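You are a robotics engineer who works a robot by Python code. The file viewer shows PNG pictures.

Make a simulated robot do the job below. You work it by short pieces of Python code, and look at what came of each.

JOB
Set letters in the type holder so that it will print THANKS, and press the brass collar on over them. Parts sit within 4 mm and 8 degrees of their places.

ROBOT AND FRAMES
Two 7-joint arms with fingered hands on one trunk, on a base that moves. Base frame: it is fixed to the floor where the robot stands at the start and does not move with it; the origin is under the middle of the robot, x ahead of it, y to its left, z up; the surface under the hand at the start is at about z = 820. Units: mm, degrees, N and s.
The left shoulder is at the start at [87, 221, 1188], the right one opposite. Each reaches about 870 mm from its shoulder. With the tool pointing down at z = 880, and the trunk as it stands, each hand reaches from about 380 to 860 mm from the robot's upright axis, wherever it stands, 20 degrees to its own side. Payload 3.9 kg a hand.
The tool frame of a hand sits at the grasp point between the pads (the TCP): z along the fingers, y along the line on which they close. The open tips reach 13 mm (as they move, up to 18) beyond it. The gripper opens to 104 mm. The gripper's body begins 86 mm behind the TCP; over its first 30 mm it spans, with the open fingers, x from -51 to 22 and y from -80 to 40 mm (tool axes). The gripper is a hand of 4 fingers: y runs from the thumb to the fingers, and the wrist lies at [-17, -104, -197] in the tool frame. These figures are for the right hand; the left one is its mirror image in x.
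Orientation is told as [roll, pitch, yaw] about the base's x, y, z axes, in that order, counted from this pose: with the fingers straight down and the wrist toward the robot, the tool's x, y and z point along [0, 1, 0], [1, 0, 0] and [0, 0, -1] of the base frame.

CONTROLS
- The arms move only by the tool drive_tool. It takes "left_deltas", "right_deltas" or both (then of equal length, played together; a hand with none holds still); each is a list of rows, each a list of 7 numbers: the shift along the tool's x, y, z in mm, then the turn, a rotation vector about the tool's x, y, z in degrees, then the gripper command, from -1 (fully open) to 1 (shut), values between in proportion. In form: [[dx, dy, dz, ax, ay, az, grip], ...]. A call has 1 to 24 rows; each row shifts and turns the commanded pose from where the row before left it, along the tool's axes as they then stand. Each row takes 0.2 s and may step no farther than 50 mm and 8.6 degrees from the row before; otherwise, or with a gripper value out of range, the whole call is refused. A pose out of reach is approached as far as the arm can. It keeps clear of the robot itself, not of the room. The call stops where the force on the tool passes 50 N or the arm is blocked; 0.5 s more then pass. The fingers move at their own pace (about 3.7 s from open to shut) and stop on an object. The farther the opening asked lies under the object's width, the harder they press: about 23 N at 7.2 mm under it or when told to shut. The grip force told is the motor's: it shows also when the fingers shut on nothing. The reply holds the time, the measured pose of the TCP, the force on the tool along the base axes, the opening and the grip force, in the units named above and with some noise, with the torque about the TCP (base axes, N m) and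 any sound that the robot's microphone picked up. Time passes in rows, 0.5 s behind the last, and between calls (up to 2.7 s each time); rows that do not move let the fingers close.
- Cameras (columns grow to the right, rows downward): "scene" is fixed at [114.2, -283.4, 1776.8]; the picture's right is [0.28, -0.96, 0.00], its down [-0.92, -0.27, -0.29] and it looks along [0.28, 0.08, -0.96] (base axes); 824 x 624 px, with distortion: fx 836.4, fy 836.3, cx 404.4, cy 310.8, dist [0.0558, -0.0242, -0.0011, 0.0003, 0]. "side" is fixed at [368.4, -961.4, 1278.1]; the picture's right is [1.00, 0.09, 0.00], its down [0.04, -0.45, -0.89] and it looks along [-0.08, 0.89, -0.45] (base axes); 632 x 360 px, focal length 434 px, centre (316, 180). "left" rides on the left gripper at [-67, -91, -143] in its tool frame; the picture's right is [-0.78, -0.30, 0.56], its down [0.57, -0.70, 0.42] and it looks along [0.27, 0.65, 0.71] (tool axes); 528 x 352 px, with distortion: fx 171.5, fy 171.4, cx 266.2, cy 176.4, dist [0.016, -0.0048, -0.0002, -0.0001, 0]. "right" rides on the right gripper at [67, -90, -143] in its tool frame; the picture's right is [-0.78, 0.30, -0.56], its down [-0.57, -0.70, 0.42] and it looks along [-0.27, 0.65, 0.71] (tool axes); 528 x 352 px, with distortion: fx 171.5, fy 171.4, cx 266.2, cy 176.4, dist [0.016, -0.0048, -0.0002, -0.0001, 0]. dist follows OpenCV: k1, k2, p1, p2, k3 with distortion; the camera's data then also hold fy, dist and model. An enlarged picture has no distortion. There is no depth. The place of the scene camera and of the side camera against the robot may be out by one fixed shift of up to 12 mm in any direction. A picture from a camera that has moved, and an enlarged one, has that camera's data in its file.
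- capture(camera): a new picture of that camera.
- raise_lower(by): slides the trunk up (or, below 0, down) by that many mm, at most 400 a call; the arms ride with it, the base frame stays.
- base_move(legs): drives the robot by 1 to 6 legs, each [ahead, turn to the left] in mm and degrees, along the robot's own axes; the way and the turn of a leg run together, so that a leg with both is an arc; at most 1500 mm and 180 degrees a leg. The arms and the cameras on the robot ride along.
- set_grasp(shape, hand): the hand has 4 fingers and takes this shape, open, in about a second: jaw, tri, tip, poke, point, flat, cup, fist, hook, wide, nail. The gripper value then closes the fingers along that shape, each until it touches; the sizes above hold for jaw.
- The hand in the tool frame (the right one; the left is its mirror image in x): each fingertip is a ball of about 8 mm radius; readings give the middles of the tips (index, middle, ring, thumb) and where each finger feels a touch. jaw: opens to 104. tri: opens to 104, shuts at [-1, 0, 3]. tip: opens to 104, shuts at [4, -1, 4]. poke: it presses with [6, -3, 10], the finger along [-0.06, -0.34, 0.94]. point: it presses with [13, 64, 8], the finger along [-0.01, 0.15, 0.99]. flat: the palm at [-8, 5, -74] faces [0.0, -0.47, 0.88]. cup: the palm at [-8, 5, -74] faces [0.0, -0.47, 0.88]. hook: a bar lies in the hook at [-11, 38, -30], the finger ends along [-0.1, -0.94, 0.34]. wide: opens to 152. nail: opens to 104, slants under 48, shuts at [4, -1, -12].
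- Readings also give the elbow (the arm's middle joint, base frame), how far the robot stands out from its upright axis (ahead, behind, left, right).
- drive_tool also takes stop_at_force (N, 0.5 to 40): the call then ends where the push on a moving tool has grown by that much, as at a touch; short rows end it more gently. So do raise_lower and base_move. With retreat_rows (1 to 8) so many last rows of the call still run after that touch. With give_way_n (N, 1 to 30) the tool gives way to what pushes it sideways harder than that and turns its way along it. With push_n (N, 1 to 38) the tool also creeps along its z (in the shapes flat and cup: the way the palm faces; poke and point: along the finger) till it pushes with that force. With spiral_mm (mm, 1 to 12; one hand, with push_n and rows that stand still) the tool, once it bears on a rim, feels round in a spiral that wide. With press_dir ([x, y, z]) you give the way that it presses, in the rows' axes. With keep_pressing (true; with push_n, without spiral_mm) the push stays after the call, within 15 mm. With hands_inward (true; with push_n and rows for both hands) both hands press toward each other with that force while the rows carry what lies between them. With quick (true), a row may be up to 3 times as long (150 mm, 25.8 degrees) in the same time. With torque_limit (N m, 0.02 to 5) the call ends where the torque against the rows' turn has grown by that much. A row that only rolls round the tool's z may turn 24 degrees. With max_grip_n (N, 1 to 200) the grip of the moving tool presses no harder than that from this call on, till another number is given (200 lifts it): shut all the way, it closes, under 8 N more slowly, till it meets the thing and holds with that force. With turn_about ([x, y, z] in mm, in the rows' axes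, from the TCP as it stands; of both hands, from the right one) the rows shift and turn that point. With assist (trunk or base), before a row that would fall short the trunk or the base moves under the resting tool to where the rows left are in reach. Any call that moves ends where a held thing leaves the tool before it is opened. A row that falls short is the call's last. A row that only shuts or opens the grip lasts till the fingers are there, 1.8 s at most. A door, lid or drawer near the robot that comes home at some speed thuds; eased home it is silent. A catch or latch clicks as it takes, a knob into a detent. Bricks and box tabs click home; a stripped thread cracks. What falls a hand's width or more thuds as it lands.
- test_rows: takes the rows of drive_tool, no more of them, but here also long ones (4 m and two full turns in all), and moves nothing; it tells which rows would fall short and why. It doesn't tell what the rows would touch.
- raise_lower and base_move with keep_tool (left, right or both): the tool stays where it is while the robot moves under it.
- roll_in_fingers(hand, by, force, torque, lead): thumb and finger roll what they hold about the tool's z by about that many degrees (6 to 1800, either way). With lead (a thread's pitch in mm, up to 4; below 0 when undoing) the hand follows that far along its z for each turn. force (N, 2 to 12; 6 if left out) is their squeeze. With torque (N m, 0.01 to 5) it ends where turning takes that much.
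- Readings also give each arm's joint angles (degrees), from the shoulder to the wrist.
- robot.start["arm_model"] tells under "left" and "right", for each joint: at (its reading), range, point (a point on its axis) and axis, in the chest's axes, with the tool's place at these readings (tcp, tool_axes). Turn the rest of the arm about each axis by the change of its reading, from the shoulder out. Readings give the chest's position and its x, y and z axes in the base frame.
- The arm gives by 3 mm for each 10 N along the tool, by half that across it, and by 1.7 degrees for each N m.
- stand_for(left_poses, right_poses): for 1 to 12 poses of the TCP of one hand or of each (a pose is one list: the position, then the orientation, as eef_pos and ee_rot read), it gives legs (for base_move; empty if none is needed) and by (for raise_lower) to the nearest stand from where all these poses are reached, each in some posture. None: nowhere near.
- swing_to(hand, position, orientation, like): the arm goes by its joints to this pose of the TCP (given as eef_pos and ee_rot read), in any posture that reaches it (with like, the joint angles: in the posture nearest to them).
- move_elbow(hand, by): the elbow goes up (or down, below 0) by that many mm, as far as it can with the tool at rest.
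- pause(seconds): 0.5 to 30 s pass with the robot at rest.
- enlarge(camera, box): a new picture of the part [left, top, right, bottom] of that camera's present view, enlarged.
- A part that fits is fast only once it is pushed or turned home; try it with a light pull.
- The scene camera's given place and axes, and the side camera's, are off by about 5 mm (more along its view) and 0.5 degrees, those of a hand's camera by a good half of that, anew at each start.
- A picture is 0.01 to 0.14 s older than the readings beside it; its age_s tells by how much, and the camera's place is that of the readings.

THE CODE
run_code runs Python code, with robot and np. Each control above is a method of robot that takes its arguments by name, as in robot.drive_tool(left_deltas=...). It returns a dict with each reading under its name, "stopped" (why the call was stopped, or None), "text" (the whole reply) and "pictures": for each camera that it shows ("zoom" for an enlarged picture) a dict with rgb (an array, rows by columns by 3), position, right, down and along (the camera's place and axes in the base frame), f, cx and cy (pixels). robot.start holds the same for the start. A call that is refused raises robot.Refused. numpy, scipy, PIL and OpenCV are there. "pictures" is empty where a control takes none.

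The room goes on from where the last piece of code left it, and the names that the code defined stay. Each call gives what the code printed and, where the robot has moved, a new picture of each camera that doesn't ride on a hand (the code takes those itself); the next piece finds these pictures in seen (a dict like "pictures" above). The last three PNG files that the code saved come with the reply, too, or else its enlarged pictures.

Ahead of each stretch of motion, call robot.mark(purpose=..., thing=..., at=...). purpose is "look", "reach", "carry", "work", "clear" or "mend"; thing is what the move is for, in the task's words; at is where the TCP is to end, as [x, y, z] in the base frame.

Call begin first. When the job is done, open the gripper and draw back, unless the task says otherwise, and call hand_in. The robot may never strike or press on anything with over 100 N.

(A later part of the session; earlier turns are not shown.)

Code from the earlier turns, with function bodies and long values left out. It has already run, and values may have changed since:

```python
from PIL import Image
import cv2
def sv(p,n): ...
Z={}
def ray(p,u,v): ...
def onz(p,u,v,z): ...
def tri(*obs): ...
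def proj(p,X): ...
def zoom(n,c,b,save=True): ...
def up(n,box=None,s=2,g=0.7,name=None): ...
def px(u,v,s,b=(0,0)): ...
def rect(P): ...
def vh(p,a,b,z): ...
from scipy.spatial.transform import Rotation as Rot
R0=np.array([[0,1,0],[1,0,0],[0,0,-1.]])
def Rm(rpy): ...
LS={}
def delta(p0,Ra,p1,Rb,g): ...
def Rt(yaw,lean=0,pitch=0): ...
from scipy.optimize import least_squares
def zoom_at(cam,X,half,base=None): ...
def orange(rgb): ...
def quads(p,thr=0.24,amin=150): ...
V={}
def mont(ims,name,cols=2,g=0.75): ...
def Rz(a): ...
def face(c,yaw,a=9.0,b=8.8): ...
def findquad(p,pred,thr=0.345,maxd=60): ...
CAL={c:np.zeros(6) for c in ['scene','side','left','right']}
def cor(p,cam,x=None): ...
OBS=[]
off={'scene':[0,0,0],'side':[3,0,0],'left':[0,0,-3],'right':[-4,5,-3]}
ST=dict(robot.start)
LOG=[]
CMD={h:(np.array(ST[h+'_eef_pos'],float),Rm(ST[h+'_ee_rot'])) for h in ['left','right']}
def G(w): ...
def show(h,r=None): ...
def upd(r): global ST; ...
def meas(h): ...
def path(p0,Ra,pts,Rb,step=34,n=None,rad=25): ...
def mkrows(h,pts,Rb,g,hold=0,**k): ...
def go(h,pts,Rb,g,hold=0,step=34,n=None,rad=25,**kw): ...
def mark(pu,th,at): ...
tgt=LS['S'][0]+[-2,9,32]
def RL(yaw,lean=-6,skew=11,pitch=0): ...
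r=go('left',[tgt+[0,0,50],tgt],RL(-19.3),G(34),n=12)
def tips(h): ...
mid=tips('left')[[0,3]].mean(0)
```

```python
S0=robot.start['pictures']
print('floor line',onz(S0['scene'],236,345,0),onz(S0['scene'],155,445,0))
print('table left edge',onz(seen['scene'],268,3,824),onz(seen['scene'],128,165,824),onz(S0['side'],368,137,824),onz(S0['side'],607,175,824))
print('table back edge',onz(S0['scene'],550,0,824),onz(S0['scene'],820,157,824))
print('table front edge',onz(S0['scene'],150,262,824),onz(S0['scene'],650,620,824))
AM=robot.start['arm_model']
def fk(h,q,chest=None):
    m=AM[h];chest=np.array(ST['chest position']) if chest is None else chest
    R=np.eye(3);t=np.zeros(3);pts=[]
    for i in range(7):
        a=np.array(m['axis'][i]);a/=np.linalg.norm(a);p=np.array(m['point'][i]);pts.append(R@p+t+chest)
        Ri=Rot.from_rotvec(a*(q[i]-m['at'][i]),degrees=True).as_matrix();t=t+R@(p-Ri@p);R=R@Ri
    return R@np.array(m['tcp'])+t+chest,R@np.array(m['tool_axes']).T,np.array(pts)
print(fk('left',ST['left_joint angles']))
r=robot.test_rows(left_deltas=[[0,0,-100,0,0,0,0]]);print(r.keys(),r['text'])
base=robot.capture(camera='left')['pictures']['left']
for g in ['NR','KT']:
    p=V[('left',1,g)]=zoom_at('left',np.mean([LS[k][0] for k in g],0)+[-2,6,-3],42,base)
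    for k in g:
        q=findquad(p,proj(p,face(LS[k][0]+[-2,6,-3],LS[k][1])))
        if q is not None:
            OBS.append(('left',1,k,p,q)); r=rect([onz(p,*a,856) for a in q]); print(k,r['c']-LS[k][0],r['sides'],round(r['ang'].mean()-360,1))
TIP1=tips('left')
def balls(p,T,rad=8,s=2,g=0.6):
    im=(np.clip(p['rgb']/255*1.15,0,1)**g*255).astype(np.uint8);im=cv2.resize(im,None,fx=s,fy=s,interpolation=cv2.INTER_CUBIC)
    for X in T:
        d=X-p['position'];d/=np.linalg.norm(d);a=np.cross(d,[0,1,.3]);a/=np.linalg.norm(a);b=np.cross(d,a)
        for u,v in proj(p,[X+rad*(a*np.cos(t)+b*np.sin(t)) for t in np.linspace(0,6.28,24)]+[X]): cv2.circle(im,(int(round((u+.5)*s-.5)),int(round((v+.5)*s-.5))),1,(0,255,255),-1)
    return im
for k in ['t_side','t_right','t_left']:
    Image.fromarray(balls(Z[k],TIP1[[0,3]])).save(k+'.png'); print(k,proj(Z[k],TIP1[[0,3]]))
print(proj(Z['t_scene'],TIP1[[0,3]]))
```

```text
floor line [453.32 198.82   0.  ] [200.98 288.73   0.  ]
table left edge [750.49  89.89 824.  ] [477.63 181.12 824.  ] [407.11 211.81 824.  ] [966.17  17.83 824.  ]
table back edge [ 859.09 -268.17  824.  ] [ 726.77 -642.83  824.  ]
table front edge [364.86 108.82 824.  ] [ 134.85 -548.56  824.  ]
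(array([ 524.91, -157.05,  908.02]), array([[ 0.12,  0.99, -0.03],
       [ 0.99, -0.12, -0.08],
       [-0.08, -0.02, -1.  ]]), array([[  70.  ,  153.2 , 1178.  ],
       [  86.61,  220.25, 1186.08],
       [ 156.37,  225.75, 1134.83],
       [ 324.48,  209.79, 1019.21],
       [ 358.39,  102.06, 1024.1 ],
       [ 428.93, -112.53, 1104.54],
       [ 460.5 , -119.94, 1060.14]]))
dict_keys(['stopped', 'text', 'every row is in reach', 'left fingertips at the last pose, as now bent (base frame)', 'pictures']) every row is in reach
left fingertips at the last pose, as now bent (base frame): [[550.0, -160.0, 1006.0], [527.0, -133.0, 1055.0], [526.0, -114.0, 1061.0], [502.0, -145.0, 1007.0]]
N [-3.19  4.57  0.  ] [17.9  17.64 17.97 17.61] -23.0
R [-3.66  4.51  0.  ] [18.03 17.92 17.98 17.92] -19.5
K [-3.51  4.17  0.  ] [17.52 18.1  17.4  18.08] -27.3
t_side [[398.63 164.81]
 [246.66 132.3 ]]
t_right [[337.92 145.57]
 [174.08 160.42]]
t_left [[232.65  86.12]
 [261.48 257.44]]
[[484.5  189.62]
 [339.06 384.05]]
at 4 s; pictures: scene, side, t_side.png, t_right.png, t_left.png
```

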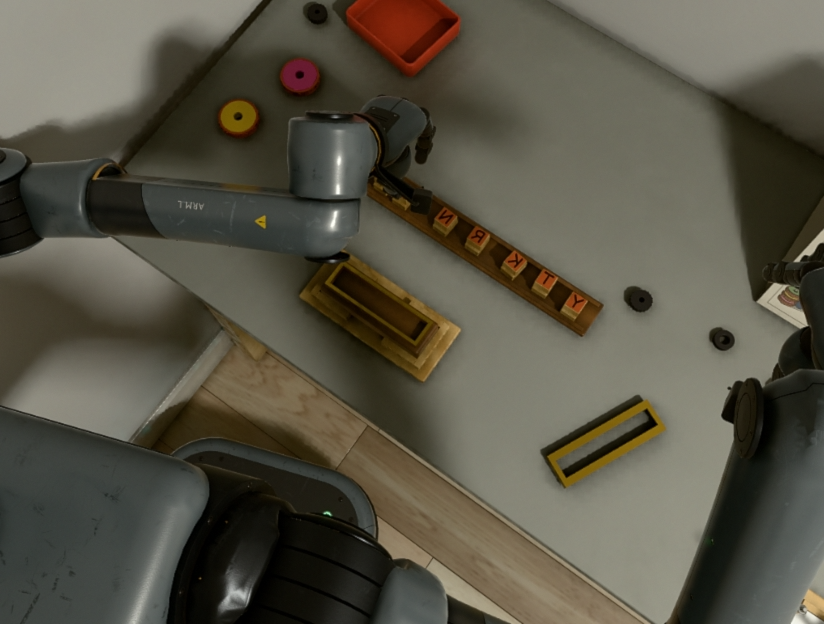

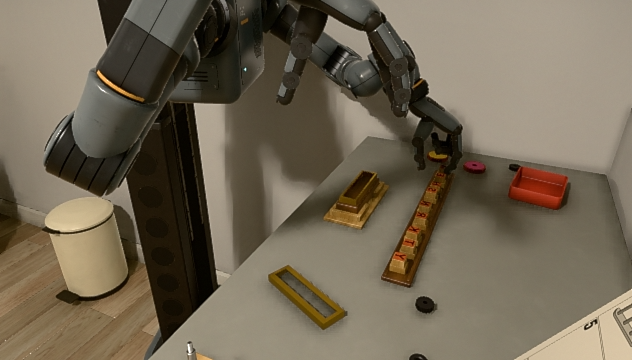

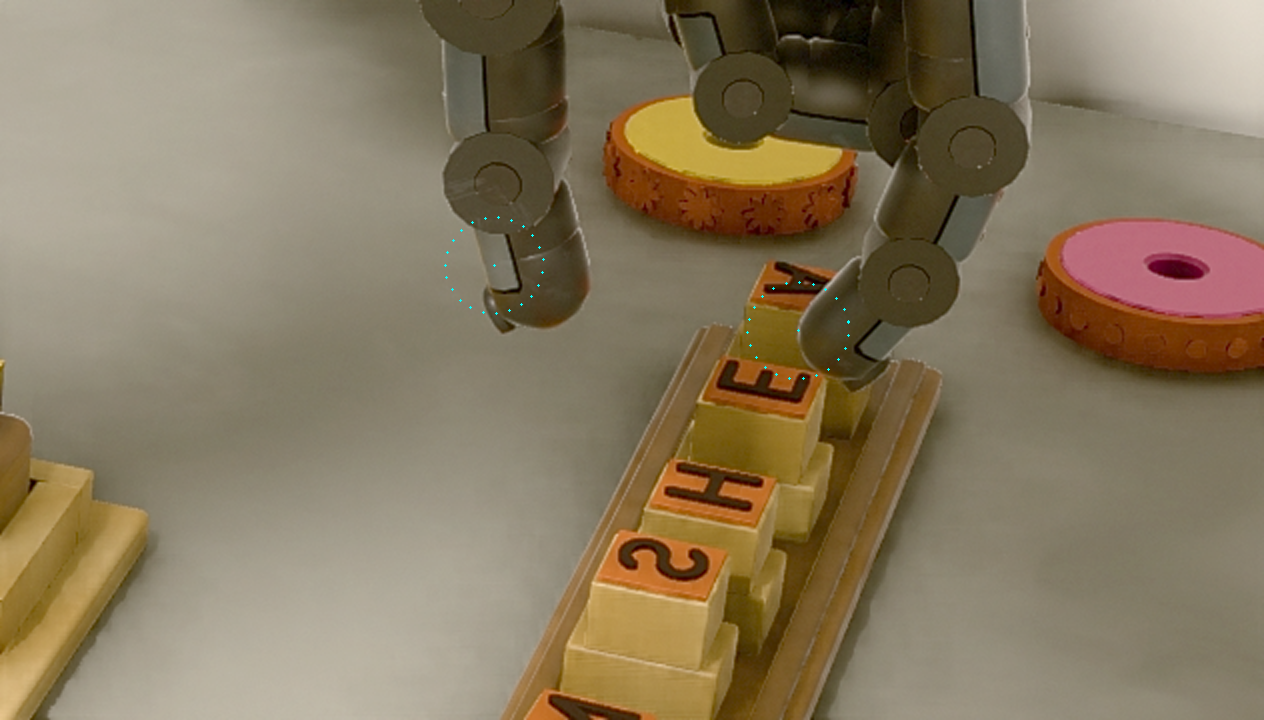

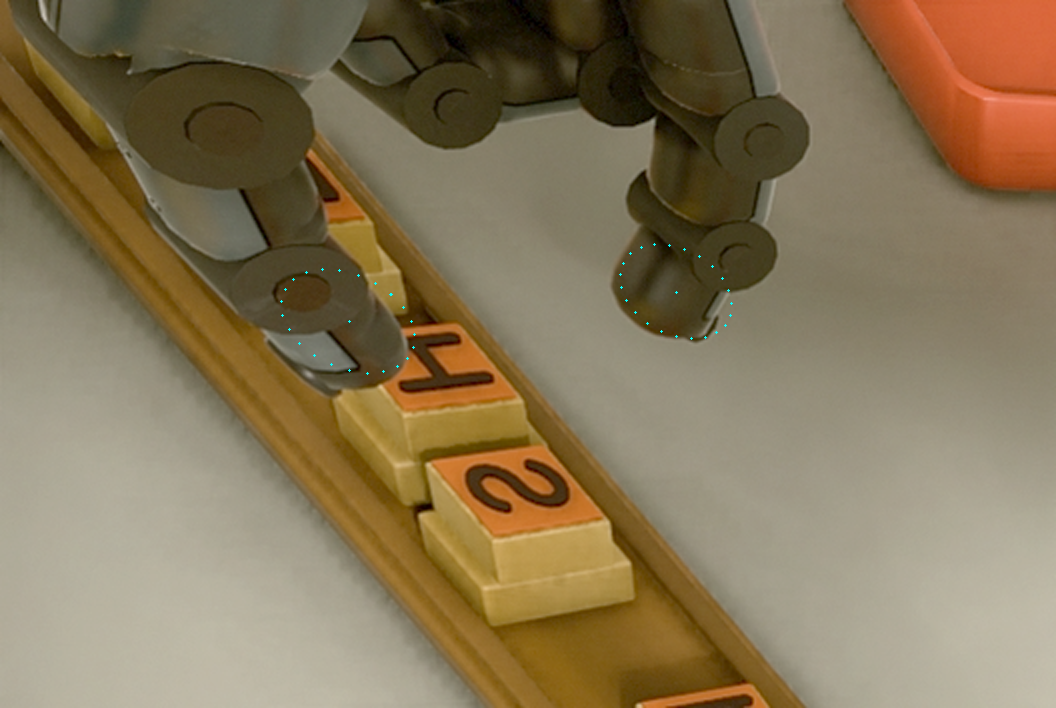

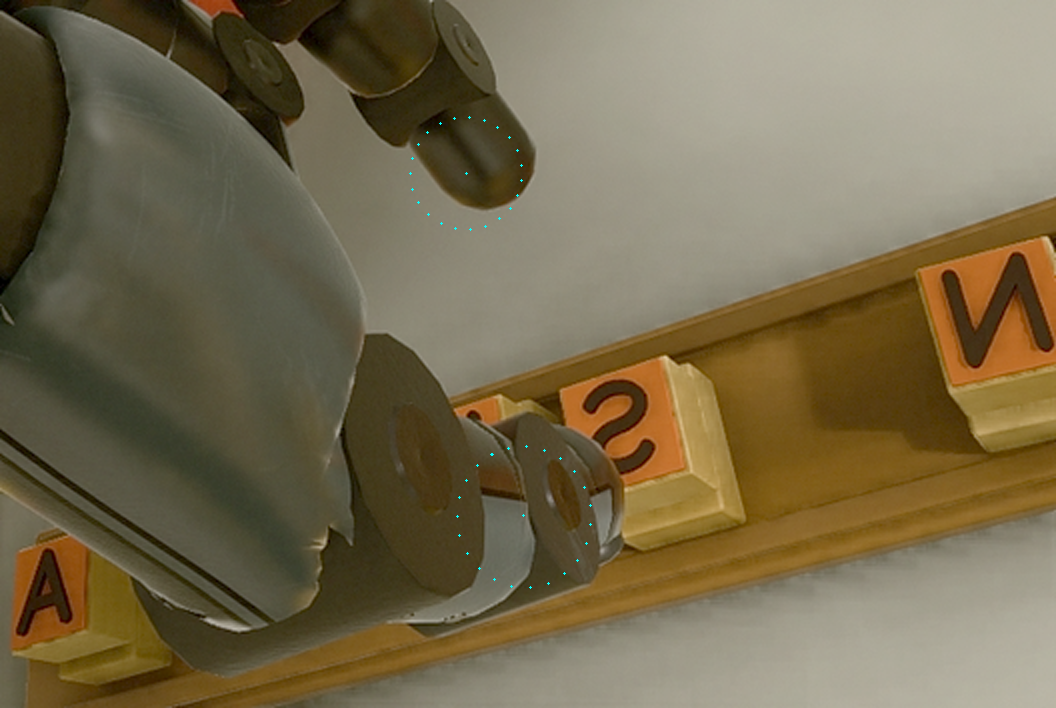

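```python
BALL=[('side',Z['t_side'],TIP1[0],px(845,333,2)),('side',Z['t_side'],TIP1[3],px(540,278,2)),('right',Z['t_right'],TIP1[0],px(667,292,2)),('right',Z['t_right'],TIP1[3],px(340,335,2)),
('left',Z['t_left'],TIP1[0],px(482,157,2)),('left',Z['t_left'],TIP1[3],px(555,495,2)),('scene',Z['t_scene'],TIP1[0],(526,189))]
HOBS=[('scene',Z['h6'],[0,1,2,3],[px(*a,1.5) for a in [(258,52),(82,278),(981,898),(1152,662)]]),('side',Z['sh6'],[0,1,2,3],[px(*a,2) for a in [(947,83),(700,36),(331,464),(605,527)]]),('right',Z['rh'],[0,2,3],[(77,35),(151,251),(238,219)])]
COBS=[('scene',Z['c'],[0,1,2,3],[(114,399),(212,561),(732,255),(632,99)]),('side',Z['sc'],[0,1,2,3],[(219,44),(128,90),(377,310),(472,250)]),('right',Z['rc'],[0,1,2,3],[(57,203),(68,318),(463,165),(445,79)])]
names=list('AEHSNRKTY');cams=list(CAL)
def rres(p,cam,x,X,uv):
    q=cor(p,cam,x);X=np.atleast_2d(X);return (proj(q,X)-np.atleast_2d(uv))*(((X-q['position'])@q['along'])/p['f'])[:,None]
def BA():
    global W,HOL,COL
    def f(x,verb=False):
        c={k:x[6*i:6*i+6] for i,k in enumerate(cams)};Lp=x[24:51].reshape(9,3);zl=x[51];h=x[52:58];co=x[58:64];res=[]
        for k in cams: res+=list(c[k]/([8,8,10,.5,.5,.5] if k in('scene','side') else [2.5,2.5,3,.3,.3,.3]))
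        for cam,t,k,p,q in OBS:
            l=Lp[names.index(k)];e=rres(p,cam,c[cam],face([l[0],l[1],zl],l[2]),q);res+=list(e.ravel()/.5)
            if verb and np.linalg.norm(e.mean(0))>.3: print(cam,t,k,e.mean(0))
        for cam,p,X,uv in BALL:
            e=rres(p,cam,c[cam],X,uv);res+=list(e.ravel()/.4)
            if verb: print('ball',cam,e)
        for OO,hh in [(HOBS,h),(COBS,co)]:
            for cam,p,ii,uv in OO:
                e=rres(p,cam,c[cam],face(hh[:3],hh[3],hh[4],hh[5])[ii],uv);res+=list(e.ravel()/.3)
                if verb: print('rect',cam,e.ravel())
        return np.array(res)
    x0=np.r_[np.concatenate([CAL[k] for k in cams]),np.concatenate([[*LS[k][0][:2],LS[k][1]] for k in names]),854,379,-172,869,-19.2,17,63.6,300,-460,833,45.3,19.4,66.3]
    s=least_squares(f,x0,loss='soft_l1',f_scale=1.5);x=s.x;f(x,True)
    for i,k in enumerate(cams): CAL[k]=x[6*i:6*i+6]
    W={k:(np.array([*x[24+3*i:26+3*i],x[51]]),x[26+3*i]) for i,k in enumerate(names)};HOL=x[52:58];COL=x[58:64]
    print(CAL);print(W);print(HOL,COL)
BA()
nW=np.array([.33,.944,0]);uW=np.array([.944,-.33,0])
q0=np.array(ST['left_joint angles']);q1=np.array([80,-14,-24,70,-5,-95,41.])
for t in np.linspace(0,1,7):
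    p,R,P=fk('left',q0+(q1-q0)*t);print(p,'elbow',P[3],round(P[3]@nW),'wrist',P[5],round(P[5]@nW),round(p@nW),round(p@uW))
print(Rot.from_matrix(R@R0.T).as_euler('xyz',degrees=True))
```

```text
side 0 H [ 0.07 -0.32]
side 0 N [ 0.22 -0.44]
left 0 R [-0.3   0.11]
right 0 A [-0.1  -0.32]
right 0 E [0.29 0.11]
right 0 H [0.2  0.31]
right 0 N [0.12 0.43]
right 0 R [0.42 0.33]
right 0 K [ 0.27 -0.21]
left 1 K [ 0.27 -0.14]
ball side [[0.18 1.34]]
ball side [[ 0.   -0.42]]
ball right [[-0.23  1.34]]
ball right [[-0.48 -0.66]]
ball left [[ 0.28 -0.17]]
ball left [[-0.98  0.12]]
ball scene [[ 0.92 -0.14]]
rect scene [-0.01  0.2   0.16 -0.09 -0.01 -0.2   0.03  0.04]
rect side [-0.1   0.05 -0.04 -0.08  0.19  0.26 -0.06 -0.01]
rect right [-0.05 -0.23 -1.22 -0.51  0.66  1.01]
rect scene [-0.01  0.02 -0.09 -0.06  0.24 -0.01 -0.03  0.1 ]
rect side [-0.18  0.18  0.15 -0.13  0.02 -0.03 -0.16  0.03]
rect right [-0.09 -0.11  0.11  0.02  0.23  0.1  -0.32 -0.26]
{'scene': array([ -1.65,  -0.85, -12.04,  -0.18,  -0.51,   0.42]), 'side': array([-8.03, -4.45,  3.89, -0.17,  0.08,  0.02]), 'left': array([-2.53,  2.08,  0.44, -0.11, -0.  ,  0.26]), 'right': array([-0.1 , -2.3 , -0.17, -0.23,  0.07,  0.2 ])}
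{'A': (array([567.98, -39.72, 855.12]), np.float64(-19.203256888985393)), 'E': (array([552.59, -82.68, 855.12]), np.float64(-19.09858124664508)), 'H': (array([ 537.13, -125.92,  855.12]), np.float64(-19.020103700389623)), 'S': (array([ 524.48, -154.01,  855.12]), np.float64(-19.27277579443792)), 'N': (array([ 503.85, -211.88,  855.12]), np.float64(-22.835568913973763)), 'R': (array([ 490.86, -255.42,  855.12]), np.float64(-19.4525365089461)), 'K': (array([ 472.23, -305.45,  855.12]), np.float64(-27.314158533714885)), 'T': (array([ 459.76, -346.05,  855.12]), np.float64(-18.558466973092024)), 'Y': (array([ 441.35, -385.49,  855.12]), np.float64(-19.323598594273278))}
[ 375.37 -165.97  867.99  -19.65   17.13   64.67] [ 295.95 -457.62  833.99   45.11   19.66   67.01]
[ 524.91 -157.05  908.02] elbow [ 324.48  209.79 1019.21] 305 wrist [ 428.93 -112.53 1104.54] 35 25 547
[ 565.07 -168.46  975.77] elbow [ 334.06  184.74 1037.32] 285 wrist [ 446.92 -122.17 1159.38] 32 27 589
[ 594.06 -174.53 1040.16] elbow [ 340.29  160.11 1056.38] 263 wrist [ 458.91 -128.61 1211.75] 30 31 618
[ 613.37 -176.71 1098.32] elbow [ 343.15  136.08 1075.9 ] 242 wrist [ 466.   -132.79 1260.08] 28 36 637
[ 624.6  -176.7  1148.27] elbow [ 342.71  112.81 1095.4 ] 220 wrist [ 469.24 -135.85 1303.23] 27 39 648
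[ 629.16 -176.21 1188.9 ] elbow [ 339.07   90.45 1114.44] 197 wrist [ 469.55 -139.07 1340.42] 24 41 652
[ 628.23 -176.79 1219.87] elbow [ 332.42   69.14 1132.6 ] 175 wrist [ 467.58 -143.67 1371.24] 19 40 651
[  2.83 -19.35  -9.18]
at 4 s; pictures: none, as the robot has not moved
```

```python
for q1 in [np.array([82,-8,-10,66,-5,-95,41.]),np.array([85,-8,-5,70,-5,-95,41.])]:
    for t in np.linspace(0,1,6):
        p,R,P=fk('left',q0+(q1-q0)*t);print(p,'elbow',P[3],round(P[3]@nW),'wrist',P[5],round(P[5]@nW),round(p@nW),round(p@uW))
    print(Rot.from_matrix(R@R0.T).as_euler('xyz',degrees=True)); print(proj(seen['scene'],[p,P[3],P[4],P[5],p+R@[-67,-91,-143]]))
p,R,P=fk('left',robot.start['left_joint angles']);print(proj(seen['scene'],[p,P[3],P[4],P[5],p+R@[-67,-91,-143]]))
```

```text
[ 524.91 -157.05  908.02] elbow [ 324.48  209.79 1019.21] 305 wrist [ 428.93 -112.53 1104.54] 35 25 547
[ 593.03 -152.57 1002.32] elbow [ 338.69  185.59 1044.93] 287 wrist [ 467.73 -108.4  1181.67] 52 52 610
[ 640.18 -136.29 1088.44] elbow [ 348.32  162.15 1071.72] 268 wrist [ 495.65  -96.01 1253.68] 73 83 649
[ 670.2  -113.79 1159.19] elbow [ 353.48  139.62 1098.74] 248 wrist [ 515.5   -78.6  1316.17] 96 114 670
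[ 687.17  -91.16 1210.94] elbow [ 354.41  118.06 1125.22] 228 wrist [ 530.11  -60.13 1366.46] 118 141 679
[ 694.32  -73.95 1243.25] elbow [ 351.4    97.49 1150.47] 208 wrist [ 541.74  -44.78 1403.51] 136 159 680
[ -7.07 -14.65   4.43]
[[ 355.81 -227.11]
 [  40.41  142.87]
 [ 122.25   48.35]
 [ 214.51 -291.99]
 [ 377.02 -236.93]]
[ 524.91 -157.05  908.02] elbow [ 324.48  209.79 1019.21] 305 wrist [ 428.93 -112.53 1104.54] 35 25 547
[ 593.61 -155.23 1016.59] elbow [ 340.36  184.95 1048.03] 287 wrist [ 465.87 -106.59 1193.03] 53 49 612
[ 638.74 -139.31 1116.71] elbow [ 350.89  160.99 1078.06] 268 wrist [ 489.62  -90.51 1275.46] 76 79 649
[ 665.39 -115.33 1199.93] elbow [ 356.22  138.03 1108.25] 248 wrist [ 504.09  -67.9  1346.72] 102 111 666
[ 678.92  -90.2  1261.91] elbow [ 356.67  116.14 1137.66] 227 wrist [ 513.24  -43.29 1403.91] 129 139 671
[ 683.56  -70.38 1302.02] elbow [ 352.65   95.3  1165.47] 206 wrist [ 520.28  -21.49 1446.12] 151 159 669
[-13.93 -18.43   5.24]
[[ 342.37 -290.5 ]
 [  35.73  133.21]
 [ 103.08   31.14]
 [ 140.73 -352.38]
 [ 330.09 -307.71]]
[[345.31  19.63]
 [ 71.29 246.24]
 [152.34 185.73]
 [258.13 -39.26]
 [381.33  22.64]]
at 4 s; pictures: none, as the robot has not moved
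```

```python
q1=np.array([82,-8,-10,66,-5,-95,41.]);p,R,P=fk('left',q1)
mark('mend','left arm, clear of the wall',p)
r=robot.swing_to(hand='left',position=[float(x) for x in p],orientation=[float(x) for x in Rot.from_matrix(R@R0.T).as_euler('xyz',degrees=True)],like=[float(x) for x in q1]);upd(r);CMD['left']=meas('left');print(r['text'])
def RR(yaw,lean=0,skew=12,pitch=-2): return RL(yaw,lean,-skew,pitch)
print(RR(0)@[8.3,17,4.6],RR(0)@[0.4,-18,2.6])
CMD['right']=meas('right')
for k in 'SKAT':
    rows=[];p,R=CMD['right']
    for q,y in [(W[k][0]+[0,0,50],W[k][1]),(W[k][0]+[0,0,-5],W[k][1]),(W[k][0]+[0,0,60],W[k][1]),(np.array([392,-118,920]),-19.4),(np.array([392,-118,876]),-19.4),(np.array([358,-214,876]),-19.4)]:
        rows.append(delta(p,R,q,RR(y),0));p,R=q,RR(y)
    print(k,robot.test_rows(right_deltas=rows)['text'].split('\n')[0])
```

```text
clock: 4.7
left_eef_pos: [534.7, -155.2, 917.7]
left_ee_rot: [-4.1, 0.7, -6.8]
left_contact_force: [-0.5, 0.7, -0.9]
left_wrist_torque: [-0.01, 0.03, 0.01]
left_width: 32.4
left_finger_force: 0.0
left_shape: tip
left_fingertips: [[-9.1, 23.4, 4.8], [10.2, -2.9, -45.5], [29.9, -7.1, -53.8], [-0.4, -26.0, 2.2]]
left_joint angles: [55.8, 11.2, -63.0, 95.4, 21.6, -88.7, 75.6]
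left_elbow: [330.1, 211.7, 1030.7]
right_eef_pos: [344.0, -513.8, 1146.3]
right_ee_rot: [0.1, 0.0, -0.1]
right_contact_force: [0.2, -1.0, 0.3]
right_wrist_torque: [0.02, -0.02, 0.01]
right_width: 103.8
right_finger_force: 0.0
right_shape: jaw
right_fingertips: [[11.7, 59.0, 3.1], [-11.1, 59.5, 3.6], [-35.4, 60.1, 0.4], [-0.4, -59.7, 0.4]]
right_joint angles: [-13.0, 60.5, 62.7, 127.0, 82.7, -108.1, 8.6]
right_elbow: [33.3, -487.6, 1060.0]
the left forearm leant on something, up to 20 N
trunk travel left (down, up): [-632.0, 308.0]
robot x, y, heading: [-2.4, -0.8, -0.1]
stands out: [586.0, 235.0, 293.0, 569.0]
chest position: [-0.1, -2.0, 1179.9]
chest axes: [[1.0, -0.0005, 0.0007], [0.0005, 1.0, 0.002], [-0.0007, -0.002, 1.0]]
stops so far: 2
stopped (left hand): the arm was blocked (forearm on something outside); the commanded pose is now the measured one
[18.5   4.58 -3.96] [-17.42   4.13  -3.21]
S right hand would fall short: row 1, 2, 3, 4, 5, 6 (row 1: joint 1, 4 at its end (1 is at the shoulder); short by 315.0 mm and 21.0 degrees; another posture of the arm reaches the last pose; with assist the robot looks for a place from which the rows are in reach)
K right hand would fall short: row 4, 5, 6 (row 4: the arm would meet the other arm; short by 183.0 mm and 7.0 degrees; another posture of the arm reaches the last pose; with assist the robot looks for a place from which the rows are in reach)
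A right hand would fall short: row 1, 2, 3, 4, 5, 6 (row 1: joint 1, 4 at its end (1 is at the shoulder); short by 419.0 mm and 23.0 degrees; another posture of the arm reaches the last pose; with assist the robot looks for a place from which the rows are in reach)
T right hand would fall short: row 4, 5, 6 (row 4: the arm would meet the other arm; short by 169.0 mm and 1.0 degrees; another posture of the arm reaches the last pose; with assist the robot looks for a place from which the rows are in reach)
at 5 s; pictures: scene, side
```

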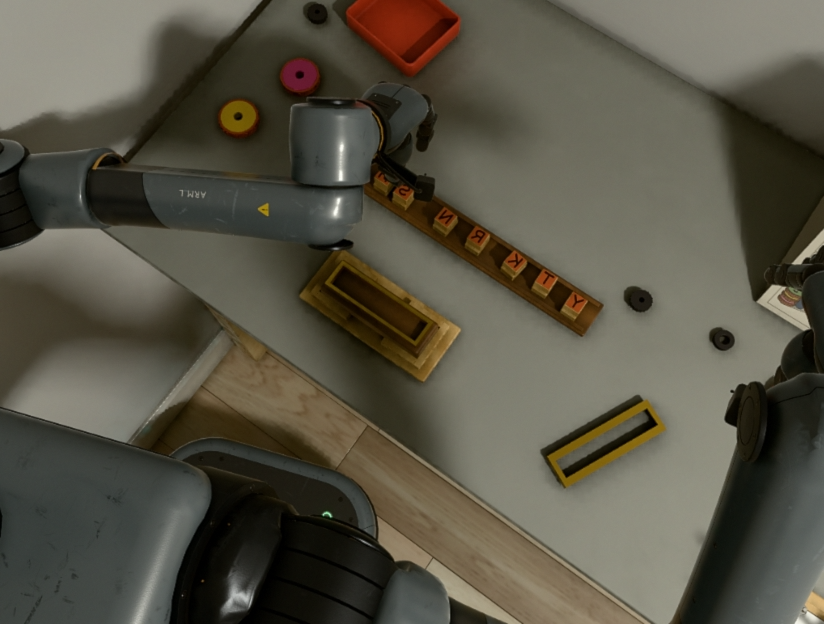

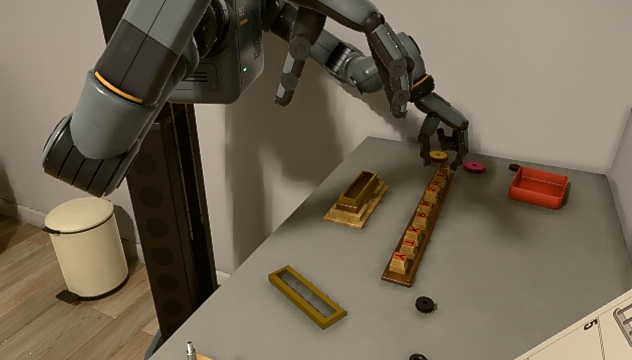

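```python
mark('mend','left elbow, clear of the wall',meas('left')[0])
r=robot.move_elbow(hand='left',by=-35);upd(r);CMD['left']=meas('left');print(r['text']);print(np.array(r['left_elbow'])@nW)
_,_,P=fk('left',ST['left_joint angles']);Sh=P[1];l1=np.linalg.norm(P[3]-P[1]);l2=np.linalg.norm(P[5]-P[3]);print(l1,l2)
def elb(p,R):
    w=p+R@[17,-104,-197];d=np.linalg.norm(w-Sh);a=(w-Sh)/d;x=(l1*l1-l2*l2+d*d)/2/d;rr=np.sqrt(max(0,l1*l1-x*x));c=Sh+a*x
    return w,round(d),round(c@nW+rr*np.linalg.norm(nW-a*(a@nW)))
Rp=Rm([0,-25,-8])
pts=[[675,-220,1010],[790,-110,1180]]
for p,R in path(*CMD['left'],pts,Rp,rad=70): print(p,elb(p,R))
print(robot.test_rows(left_deltas=mkrows('left',pts,Rp,G(34),rad=70)[0])['text'])
```

```text
clock: 5.7
left_eef_pos: [537.2, -152.4, 917.3]
left_ee_rot: [-4.2, 0.8, -6.6]
left_contact_force: [-0.1, -0.6, 0.0]
left_wrist_torque: [0.01, 0.03, -0.02]
left_width: 32.4
left_finger_force: 0.0
left_shape: tip
left_fingertips: [[-9.1, 23.4, 4.8], [10.2, -2.9, -45.5], [29.9, -7.1, -53.8], [-0.4, -26.0, 2.2]]
left_joint angles: [47.8, 3.8, -55.5, 93.0, 11.8, -91.5, 66.5]
left_elbow: [301.0, 185.3, 988.9]
right_eef_pos: [346.6, -511.5, 1148.0]
right_ee_rot: [-0.1, 0.1, 0.0]
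right_contact_force: [-0.1, -0.5, -0.2]
right_wrist_torque: [-0.03, 0.02, 0.02]
right_width: 103.8
right_finger_force: 0.1
right_shape: jaw
right_fingertips: [[11.7, 59.0, 3.1], [-11.1, 59.5, 3.6], [-35.4, 60.1, 0.4], [-0.4, -59.7, 0.4]]
right_joint angles: [-12.9, 60.6, 62.9, 126.9, 82.9, -108.3, 8.6]
right_elbow: [35.1, -487.6, 1062.8]
the left forearm leant on something, up to 8 N
trunk travel left (down, up): [-632.0, 308.0]
robot x, y, heading: [-2.4, -0.8, -0.1]
stands out: [588.0, 235.0, 288.0, 567.0]
chest position: [-0.1, 1.4, 1178.6]
chest axes: [[1.0, 0.0005, -0.0004], [-0.0005, 1.0, -0.0003], [0.0004, 0.0003, 1.0]]
stops so far: 2
274.2532
290.7530334315512 348.66729278008285
[ 544.05 -155.76  921.91] (array([ 447.07, -112.95, 1118.57]), 498, 337)
[ 555.15 -161.2   929.37] (array([ 458.16, -118.39, 1126.03]), 509, 330)
[ 569.92 -168.45  939.31] (array([ 472.93, -125.64, 1135.97]), 524, 320)
[ 587.8  -177.22  951.34] (array([ 490.81, -134.41, 1148.  ]), 542, 306)
[ 608.23 -187.24  965.08] (array([ 511.24, -144.43, 1161.74]), 563, 288)
[ 630.66 -197.84  980.4 ] (array([ 529.45, -155.12, 1174.94]), 584, 266)
[ 654.36 -204.4   999.16] (array([ 543.97, -161.88, 1188.68]), 599, 248)
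[ 677.49 -204.03 1021.25] (array([ 557.86, -161.69, 1205.12]), 610, 235)
[ 697.9  -195.96 1045.04] (array([ 569.22, -153.8 , 1222.74]), 615, 233)
[ 714.65 -182.08 1068.61] (array([ 577.33, -140.07, 1239.76]), 614, 242)
[ 729.95 -167.43 1091.24] (array([ 584.62, -125.56, 1255.67]), 613, 251)
[ 744.36 -153.66 1112.52] (array([ 591.78, -111.89, 1270.29]), 613, 259)
[ 757.48 -141.1  1131.93] (array([ 598.58,  -99.42, 1283.34]), 614, 264)
[ 768.98 -130.11 1148.92] (array([ 604.74,  -88.49, 1294.56]), 616, 267)
[ 778.47 -121.03 1162.95] (array([ 610.  ,  -79.45, 1303.68]), 617, 269)
[ 785.6  -114.21 1173.49] (array([ 614.04,  -72.66, 1310.44]), 619, 270)
[ 790. -110. 1180.] (array([ 616.58,  -68.46, 1314.59]), 620, 270)
every row is in reach
left fingertips at the last pose, as now bent (base frame): [[810.0, -124.0, 1188.0], [768.0, -97.0, 1222.0], [764.0, -78.0, 1228.0], [767.0, -108.0, 1168.0]]
at 6 s; pictures: scene, side
```

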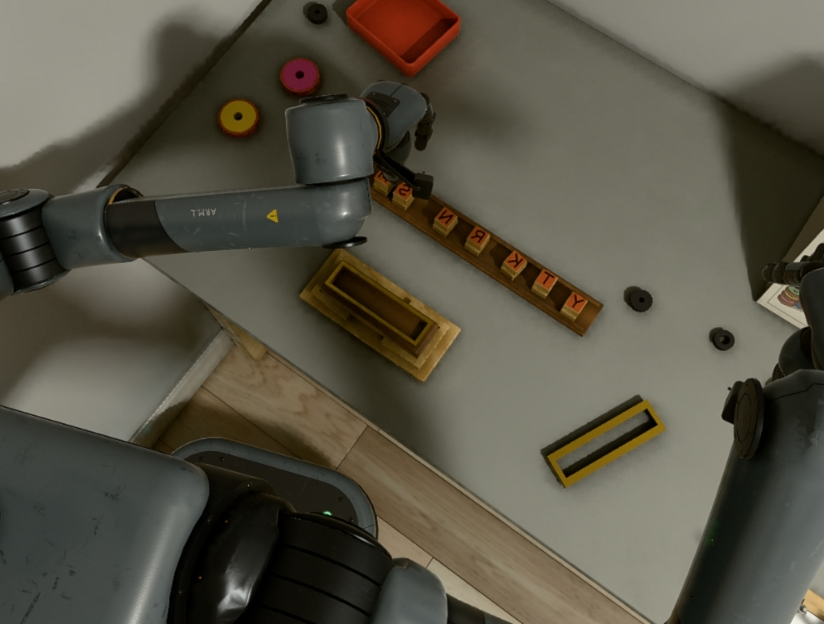

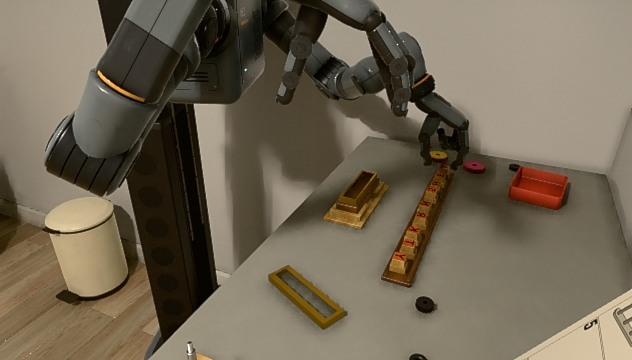

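```python
pts=[[672,-222,1010],[778,-108,1232]]
print([elb(p,R)[1:] for p,R in path(*CMD['left'],pts,Rp,rad=70,step=42)])
t=robot.test_rows(left_deltas=mkrows('left',pts,Rp,G(34),rad=70,step=42)[0])['text'];print(t)
if t.startswith('every'):
    mark('mend','left arm, clear of the wall and the letters',pts[-1])
    r=go('left',pts,Rp,G(34),rad=70,step=42);print(r['text']);print(np.array(r['left_elbow'])@nW)
    CMD['right']=meas('right')
    for k in 'SKAT':
        rows=[];p,R=CMD['right']
        for q,y in [(W[k][0]+[0,0,50],W[k][1]),(W[k][0]+[0,0,-5],W[k][1]),(W[k][0]+[0,0,60],W[k][1]),(np.array([392,-118,920]),-19.4),(np.array([392,-118,876]),-19.4),(np.array([358,-214,876]),-19.4)]:
            rows.append(delta(p,R,q,RR(y),0));p,R=q,RR(y)
        print(k,robot.test_rows(right_deltas=rows)['text'].split('\n')[0])
```

```text
[(500, 336), (515, 326), (534, 311), (559, 291), (584, 265), (602, 242), (613, 230), (614, 236), (612, 248), (612, 257), (613, 263), (615, 266), (618, 267), (620, 266), (622, 266)]
every row is in reach
left fingertips at the last pose, as now bent (base frame): [[798.0, -122.0, 1241.0], [756.0, -96.0, 1274.0], [751.0, -76.0, 1280.0], [754.0, -106.0, 1220.0]]
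t 9.3 stop None | pos [775.5, -109.3, 1233.8] rot [-0.1, -25.1, -8.3] F [0.3, -0.5, 0.3] T [0.02, -0.02, -0.01] w 32.4 gf 0.1 
   tips [[-9.1, 23.4, 4.8], [10.2, -2.9, -45.5], [29.9, -7.1, -53.8], [-0.4, -26.0, 2.2]] {} cmd [ 778. -108. 1232.]
clock: 9.3
left_eef_pos: [775.5, -109.3, 1233.8]
left_ee_rot: [-0.1, -25.1, -8.3]
left_contact_force: [0.3, -0.5, 0.3]
left_wrist_torque: [0.02, -0.02, -0.01]
left_width: 32.4
left_finger_force: 0.1
left_shape: tip
left_fingertips: [[-9.1, 23.4, 4.8], [10.2, -2.9, -45.5], [29.9, -7.1, -53.8], [-0.4, -26.0, 2.2]]
left_joint angles: [94.5, 12.1, -51.8, 52.6, 32.3, -66.2, 52.1]
left_elbow: [376.5, 156.3, 1223.6]
right_eef_pos: [346.4, -512.1, 1148.0]
right_ee_rot: [0.0, 0.0, 0.0]
right_contact_force: [0.3, 0.5, 0.5]
right_wrist_torque: [0.0, 0.01, 0.0]
right_width: 103.8
right_finger_force: 0.0
right_shape: jaw
right_fingertips: [[11.7, 59.0, 3.1], [-11.1, 59.5, 3.6], [-35.4, 60.1, 0.4], [-0.4, -59.7, 0.4]]
right_joint angles: [-12.8, 60.7, 62.7, 126.8, 82.9, -108.2, 8.6]
right_elbow: [35.1, -487.6, 1062.8]
left joints allow a turn about the tool's z of: [50.0, -30.0]
trunk travel left (down, up): [-632.0, 308.0]
robot x, y, heading: [-2.4, -0.8, -0.1]
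stands out: [811.0, 235.0, 290.0, 568.0]
chest position: [-0.3, -0.7, 1177.1]
chest axes: [[1.0, 0.0, -0.0002], [0.0, 1.0, 0.0003], [0.0002, -0.0003, 1.0]]
stops so far: 2
271.7922
S right hand would fall short: row 1, 2, 3, 4, 5, 6 (row 1: joint 1, 4 at its end (1 is at the shoulder); short by 315.0 mm and 21.0 degrees; another posture of the arm reaches the last pose; with assist the robot looks for a place from which the rows are in reach)
K right hand would fall short: row 6 (row 6: the arm would meet the robot's body; short by 10.0 mm and 0.0 degrees; another posture of the arm reaches the last pose; with assist the robot looks for a place from which the rows are in reach)
A right hand would fall short: row 1, 2, 3, 4, 5, 6 (row 1: joint 1, 4 at its end (1 is at the shoulder); short by 417.0 mm and 23.0 degrees; another posture of the arm reaches the last pose; with assist the robot looks for a place from which the rows are in reach)
T right hand would fall short: row 6 (row 6: the arm would meet the robot's body; short by 10.0 mm and 0.0 degrees; another posture of the arm reaches the last pose; with assist the robot looks for a place from which the rows are in reach)
at 9 s; pictures: scene, side
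```

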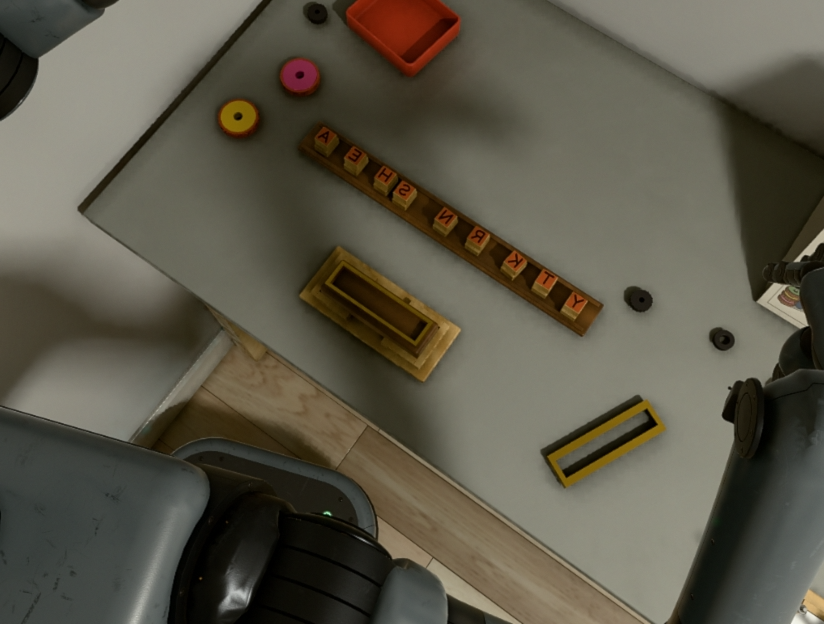

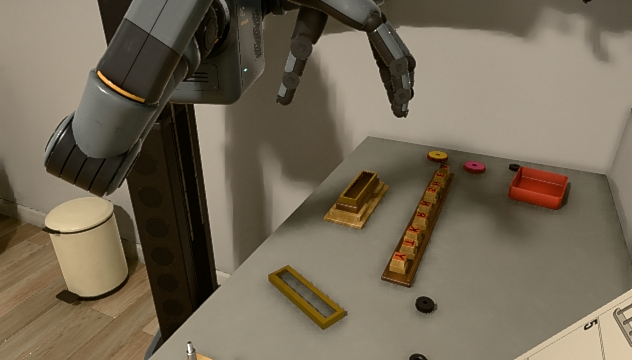

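```python
def tst(h,seq,dz=0):
    rows=[];p,R=CMD[h]
    for q,Q in seq:
        q=np.array(q,float)-[0,0,dz];rows.append(delta(p,R,q,Q,0));p,R=q,Q
    return robot.test_rows(**{h+'_deltas':rows})['text'].split('\n')[0]
def slot(i): return HOL[:3]+Rz(HOL[3])@[0,(2.5-i)*19.6,0]
for dz in [60,100,140,180]:
    for grp in ['SKN','AHT']:
        seq=[([490,-400,1020],RR(-5))]
        for k in grp:
            s=slot('SKNAHT'.index(k))
            seq+=[(W[k][0]+[0,0,50],RR(W[k][1])),(W[k][0]+[0,0,-3],RR(W[k][1])),(W[k][0]+[0,0,60],RR(W[k][1])),(s+[0,0,50],RR(-19.5)),(s+[0,0,8],RR(-19.5)),(s+[0,0,50],RR(-19.5))]
        print(dz,grp,tst('right',seq,dz))
    print(dz,'collar',tst('right',[([490,-400,1020],RR(-5)),(slot(5)+[0,0,50],RR(-19.5)),([296,-458,900],Rm([0,0,45])),([296,-458,832],Rm([0,0,45])),([296,-458,910],Rm([0,0,45])),([375,-166,910],Rm([0,0,-19.5])),([375,-166,868],Rm([0,0,-19.5]))],dz))
mont([robot.capture(camera=c)['pictures'][c]['rgb'] for c in ['left','right']],'m')
```

```text
60 SKN every row is in reach
60 AHT every row is in reach
60 collar right hand would fall short: row 3, 4, 5, 6 (row 3: the arm would meet the robot's body; short by 243.0 mm and 73.0 degrees; another posture of the arm reaches the last pose; with assist the robot looks for a place from which the rows are in reach)
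100 SKN every row is in reach
100 AHT every row is in reach
100 collar right hand would fall short: row 3, 4, 5, 6 (row 3: the arm would meet the robot's body; short by 191.0 mm and 58.0 degrees; another posture of the arm reaches the last pose; with assist the robot looks for a place from which the rows are in reach)
140 SKN every row is in reach
140 AHT every row is in reach
140 collar every row is in reach
180 SKN every row is in reach
180 AHT every row is in reach
180 collar every row is in reach
at 9 s; pictures: scene, side, m.png
```

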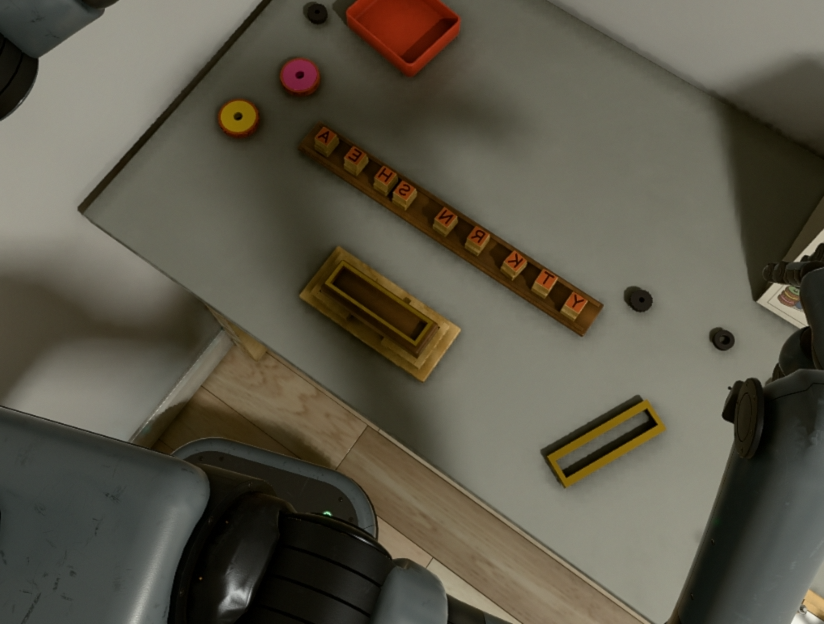

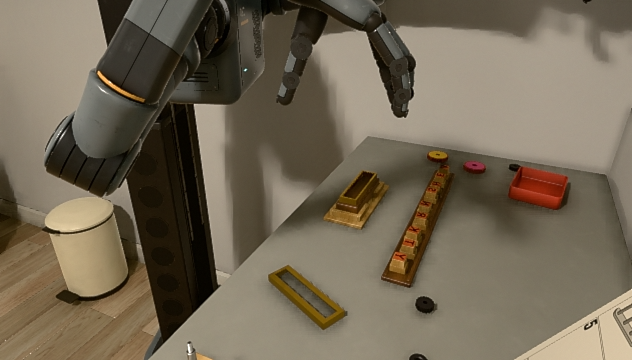

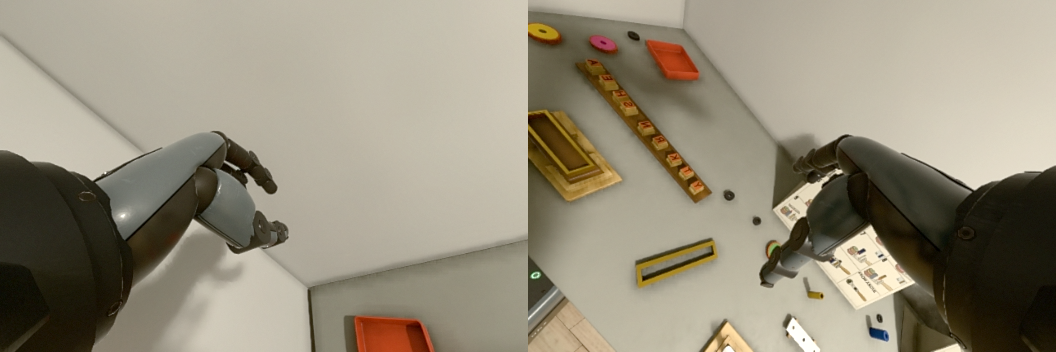

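```python
PIN=np.array([4.3,-1.0,3.6])
def tcp_for(X,R,off=None): return np.array(X)-R@(PIN if off is None else off)
R=RR(W['S'][1]);tgt=tcp_for(W['S'][0]+[0,0,22],R)
mark('reach','letter S',tgt-[0,0,26])
upd(robot.raise_lower(by=160,keep_tool='right'));CMD['right']=meas('right');CMD['left']=meas('left');show('right');print(ST['chest position'],ST['right_joint angles'])
if not ST['stopped']:
    upd(robot.set_grasp(shape='tip',hand='right'));CMD['right']=meas('right')
    pts=[[470,-380,1040],tgt+[0,-10,50],tgt]
    t=robot.test_rows(right_deltas=mkrows('right',pts,R,G(32),rad=80,step=42)[0])['text'];print(t)
    if t.startswith('every'):
        r=go('right',pts,R,G(32),rad=80,step=42,hold=2);print(r['text'])
def look(h='right',X=None,tag='t',hs=26,hr=45):
    X=tips(h)[[0,3]].mean(0)-[0,0,12] if X is None else X
    Z[tag+'_side']=zoom_at('side',X,hs,cor(S0['side'],'side'));Z[tag+'_right']=zoom_at('right',X,hr)
    for c in ['side','right']: Image.fromarray(balls(cor(Z[tag+'_'+c],c),tips(h)[[0,3]])).save(tag+'_'+c+'.png')
look(tag='u');TIP2=tips('right');print(TIP2)
```

```text
t 12.2 stop None | pos [345.9, -512.5, 1147.5] rot [0.0, 0.1, -0.1] F [-0.1, 0.4, 0.4] T [-0.04, -0.02, 0.01] w 103.8 gf 0.0 
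   tips [[11.7, 59.0, 3.1], [-11.1, 59.5, 3.6], [-35.4, 60.1, 0.4], [-0.4, -59.7, 0.4]] {} cmd [ 345.9 -512.5 1147.5]
[0.6, 0.4, 1337.4] [-24.5, 39.7, 49.1, 133.7, 65.1, -91.5, -3.4]
every row is in reach
right fingertips at the last pose, as now bent (base frame): [[578.0, -177.0, 879.0], [513.0, -165.0, 921.0], [499.0, -179.0, 931.0], [471.0, -126.0, 877.0]]
t 17.1 stop None | pos [521.3, -158.1, 879.5] rot [0.4, -2.1, -31.3] F [-0.5, 0.1, -1.0] T [0.04, 0.01, -0.03] w 32.1 gf 0.1 
   tips [[8.8, 22.7, 3.1], [-10.3, -3.4, -46.0], [-29.9, -7.0, -53.2], [-0.2, -25.1, 2.3]] {'left_mean force': [0.12, -0.04, -0.29], 'right_mean force': [-0.18, 0.45, -0.15]} cmd [ 522.99 -158.16  880.72]
clock: 17.1
left_eef_pos: [774.3, -110.0, 1393.7]
left_ee_rot: [-0.2, -25.0, -8.3]
left_contact_force: [0.4, 0.1, 0.6]
left_mean force: [0.12, -0.04, -0.29]
left_wrist_torque: [-0.01, -0.01, -0.02]
left_width: 32.4
left_finger_force: 0.1
left_shape: tip
left_fingertips: [[-9.1, 23.4, 4.8], [10.2, -2.9, -45.5], [29.9, -7.1, -53.8], [-0.4, -26.0, 2.2]]
left_joint angles: [94.5, 12.5, -52.4, 53.0, 32.6, -66.1, 52.6]
left_elbow: [372.8, 161.0, 1385.9]
right_eef_pos: [521.3, -158.1, 879.5]
right_ee_rot: [0.4, -2.1, -31.3]
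right_contact_force: [-0.5, 0.1, -1.0]
right_mean force: [-0.18, 0.45, -0.15]
right_wrist_torque: [0.04, 0.01, -0.03]
right_width: 32.1
right_finger_force: 0.1
right_shape: tip
right_fingertips: [[8.8, 22.7, 3.1], [-10.3, -3.4, -46.0], [-29.9, -7.0, -53.2], [-0.2, -25.1, 2.3]]
right_joint angles: [3.1, 13.9, -35.4, 97.0, -23.7, -77.2, 72.3]
right_elbow: [109.2, -270.9, 1058.7]
right joints allow a turn about the tool's z of: [50.0, -270.0]
trunk travel left (down, up): [-792.0, 148.0]
robot x, y, heading: [-2.4, -0.8, -0.1]
stands out: [811.0, 235.0, 290.0, 347.0]
chest position: [0.1, 0.6, 1339.4]
chest axes: [[1.0, 0.0, -0.0001], [0.0, 1.0, -0.0001], [0.0001, 0.0001, 1.0]]
stops so far: 2
[[ 545.36 -162.41  877.3 ]
 [ 511.44 -164.54  925.27]
 [ 497.94 -179.32  932.2 ]
 [ 499.84 -145.27  876.28]]
at 17 s; pictures: scene, side, u_side.png, u_right.png
```

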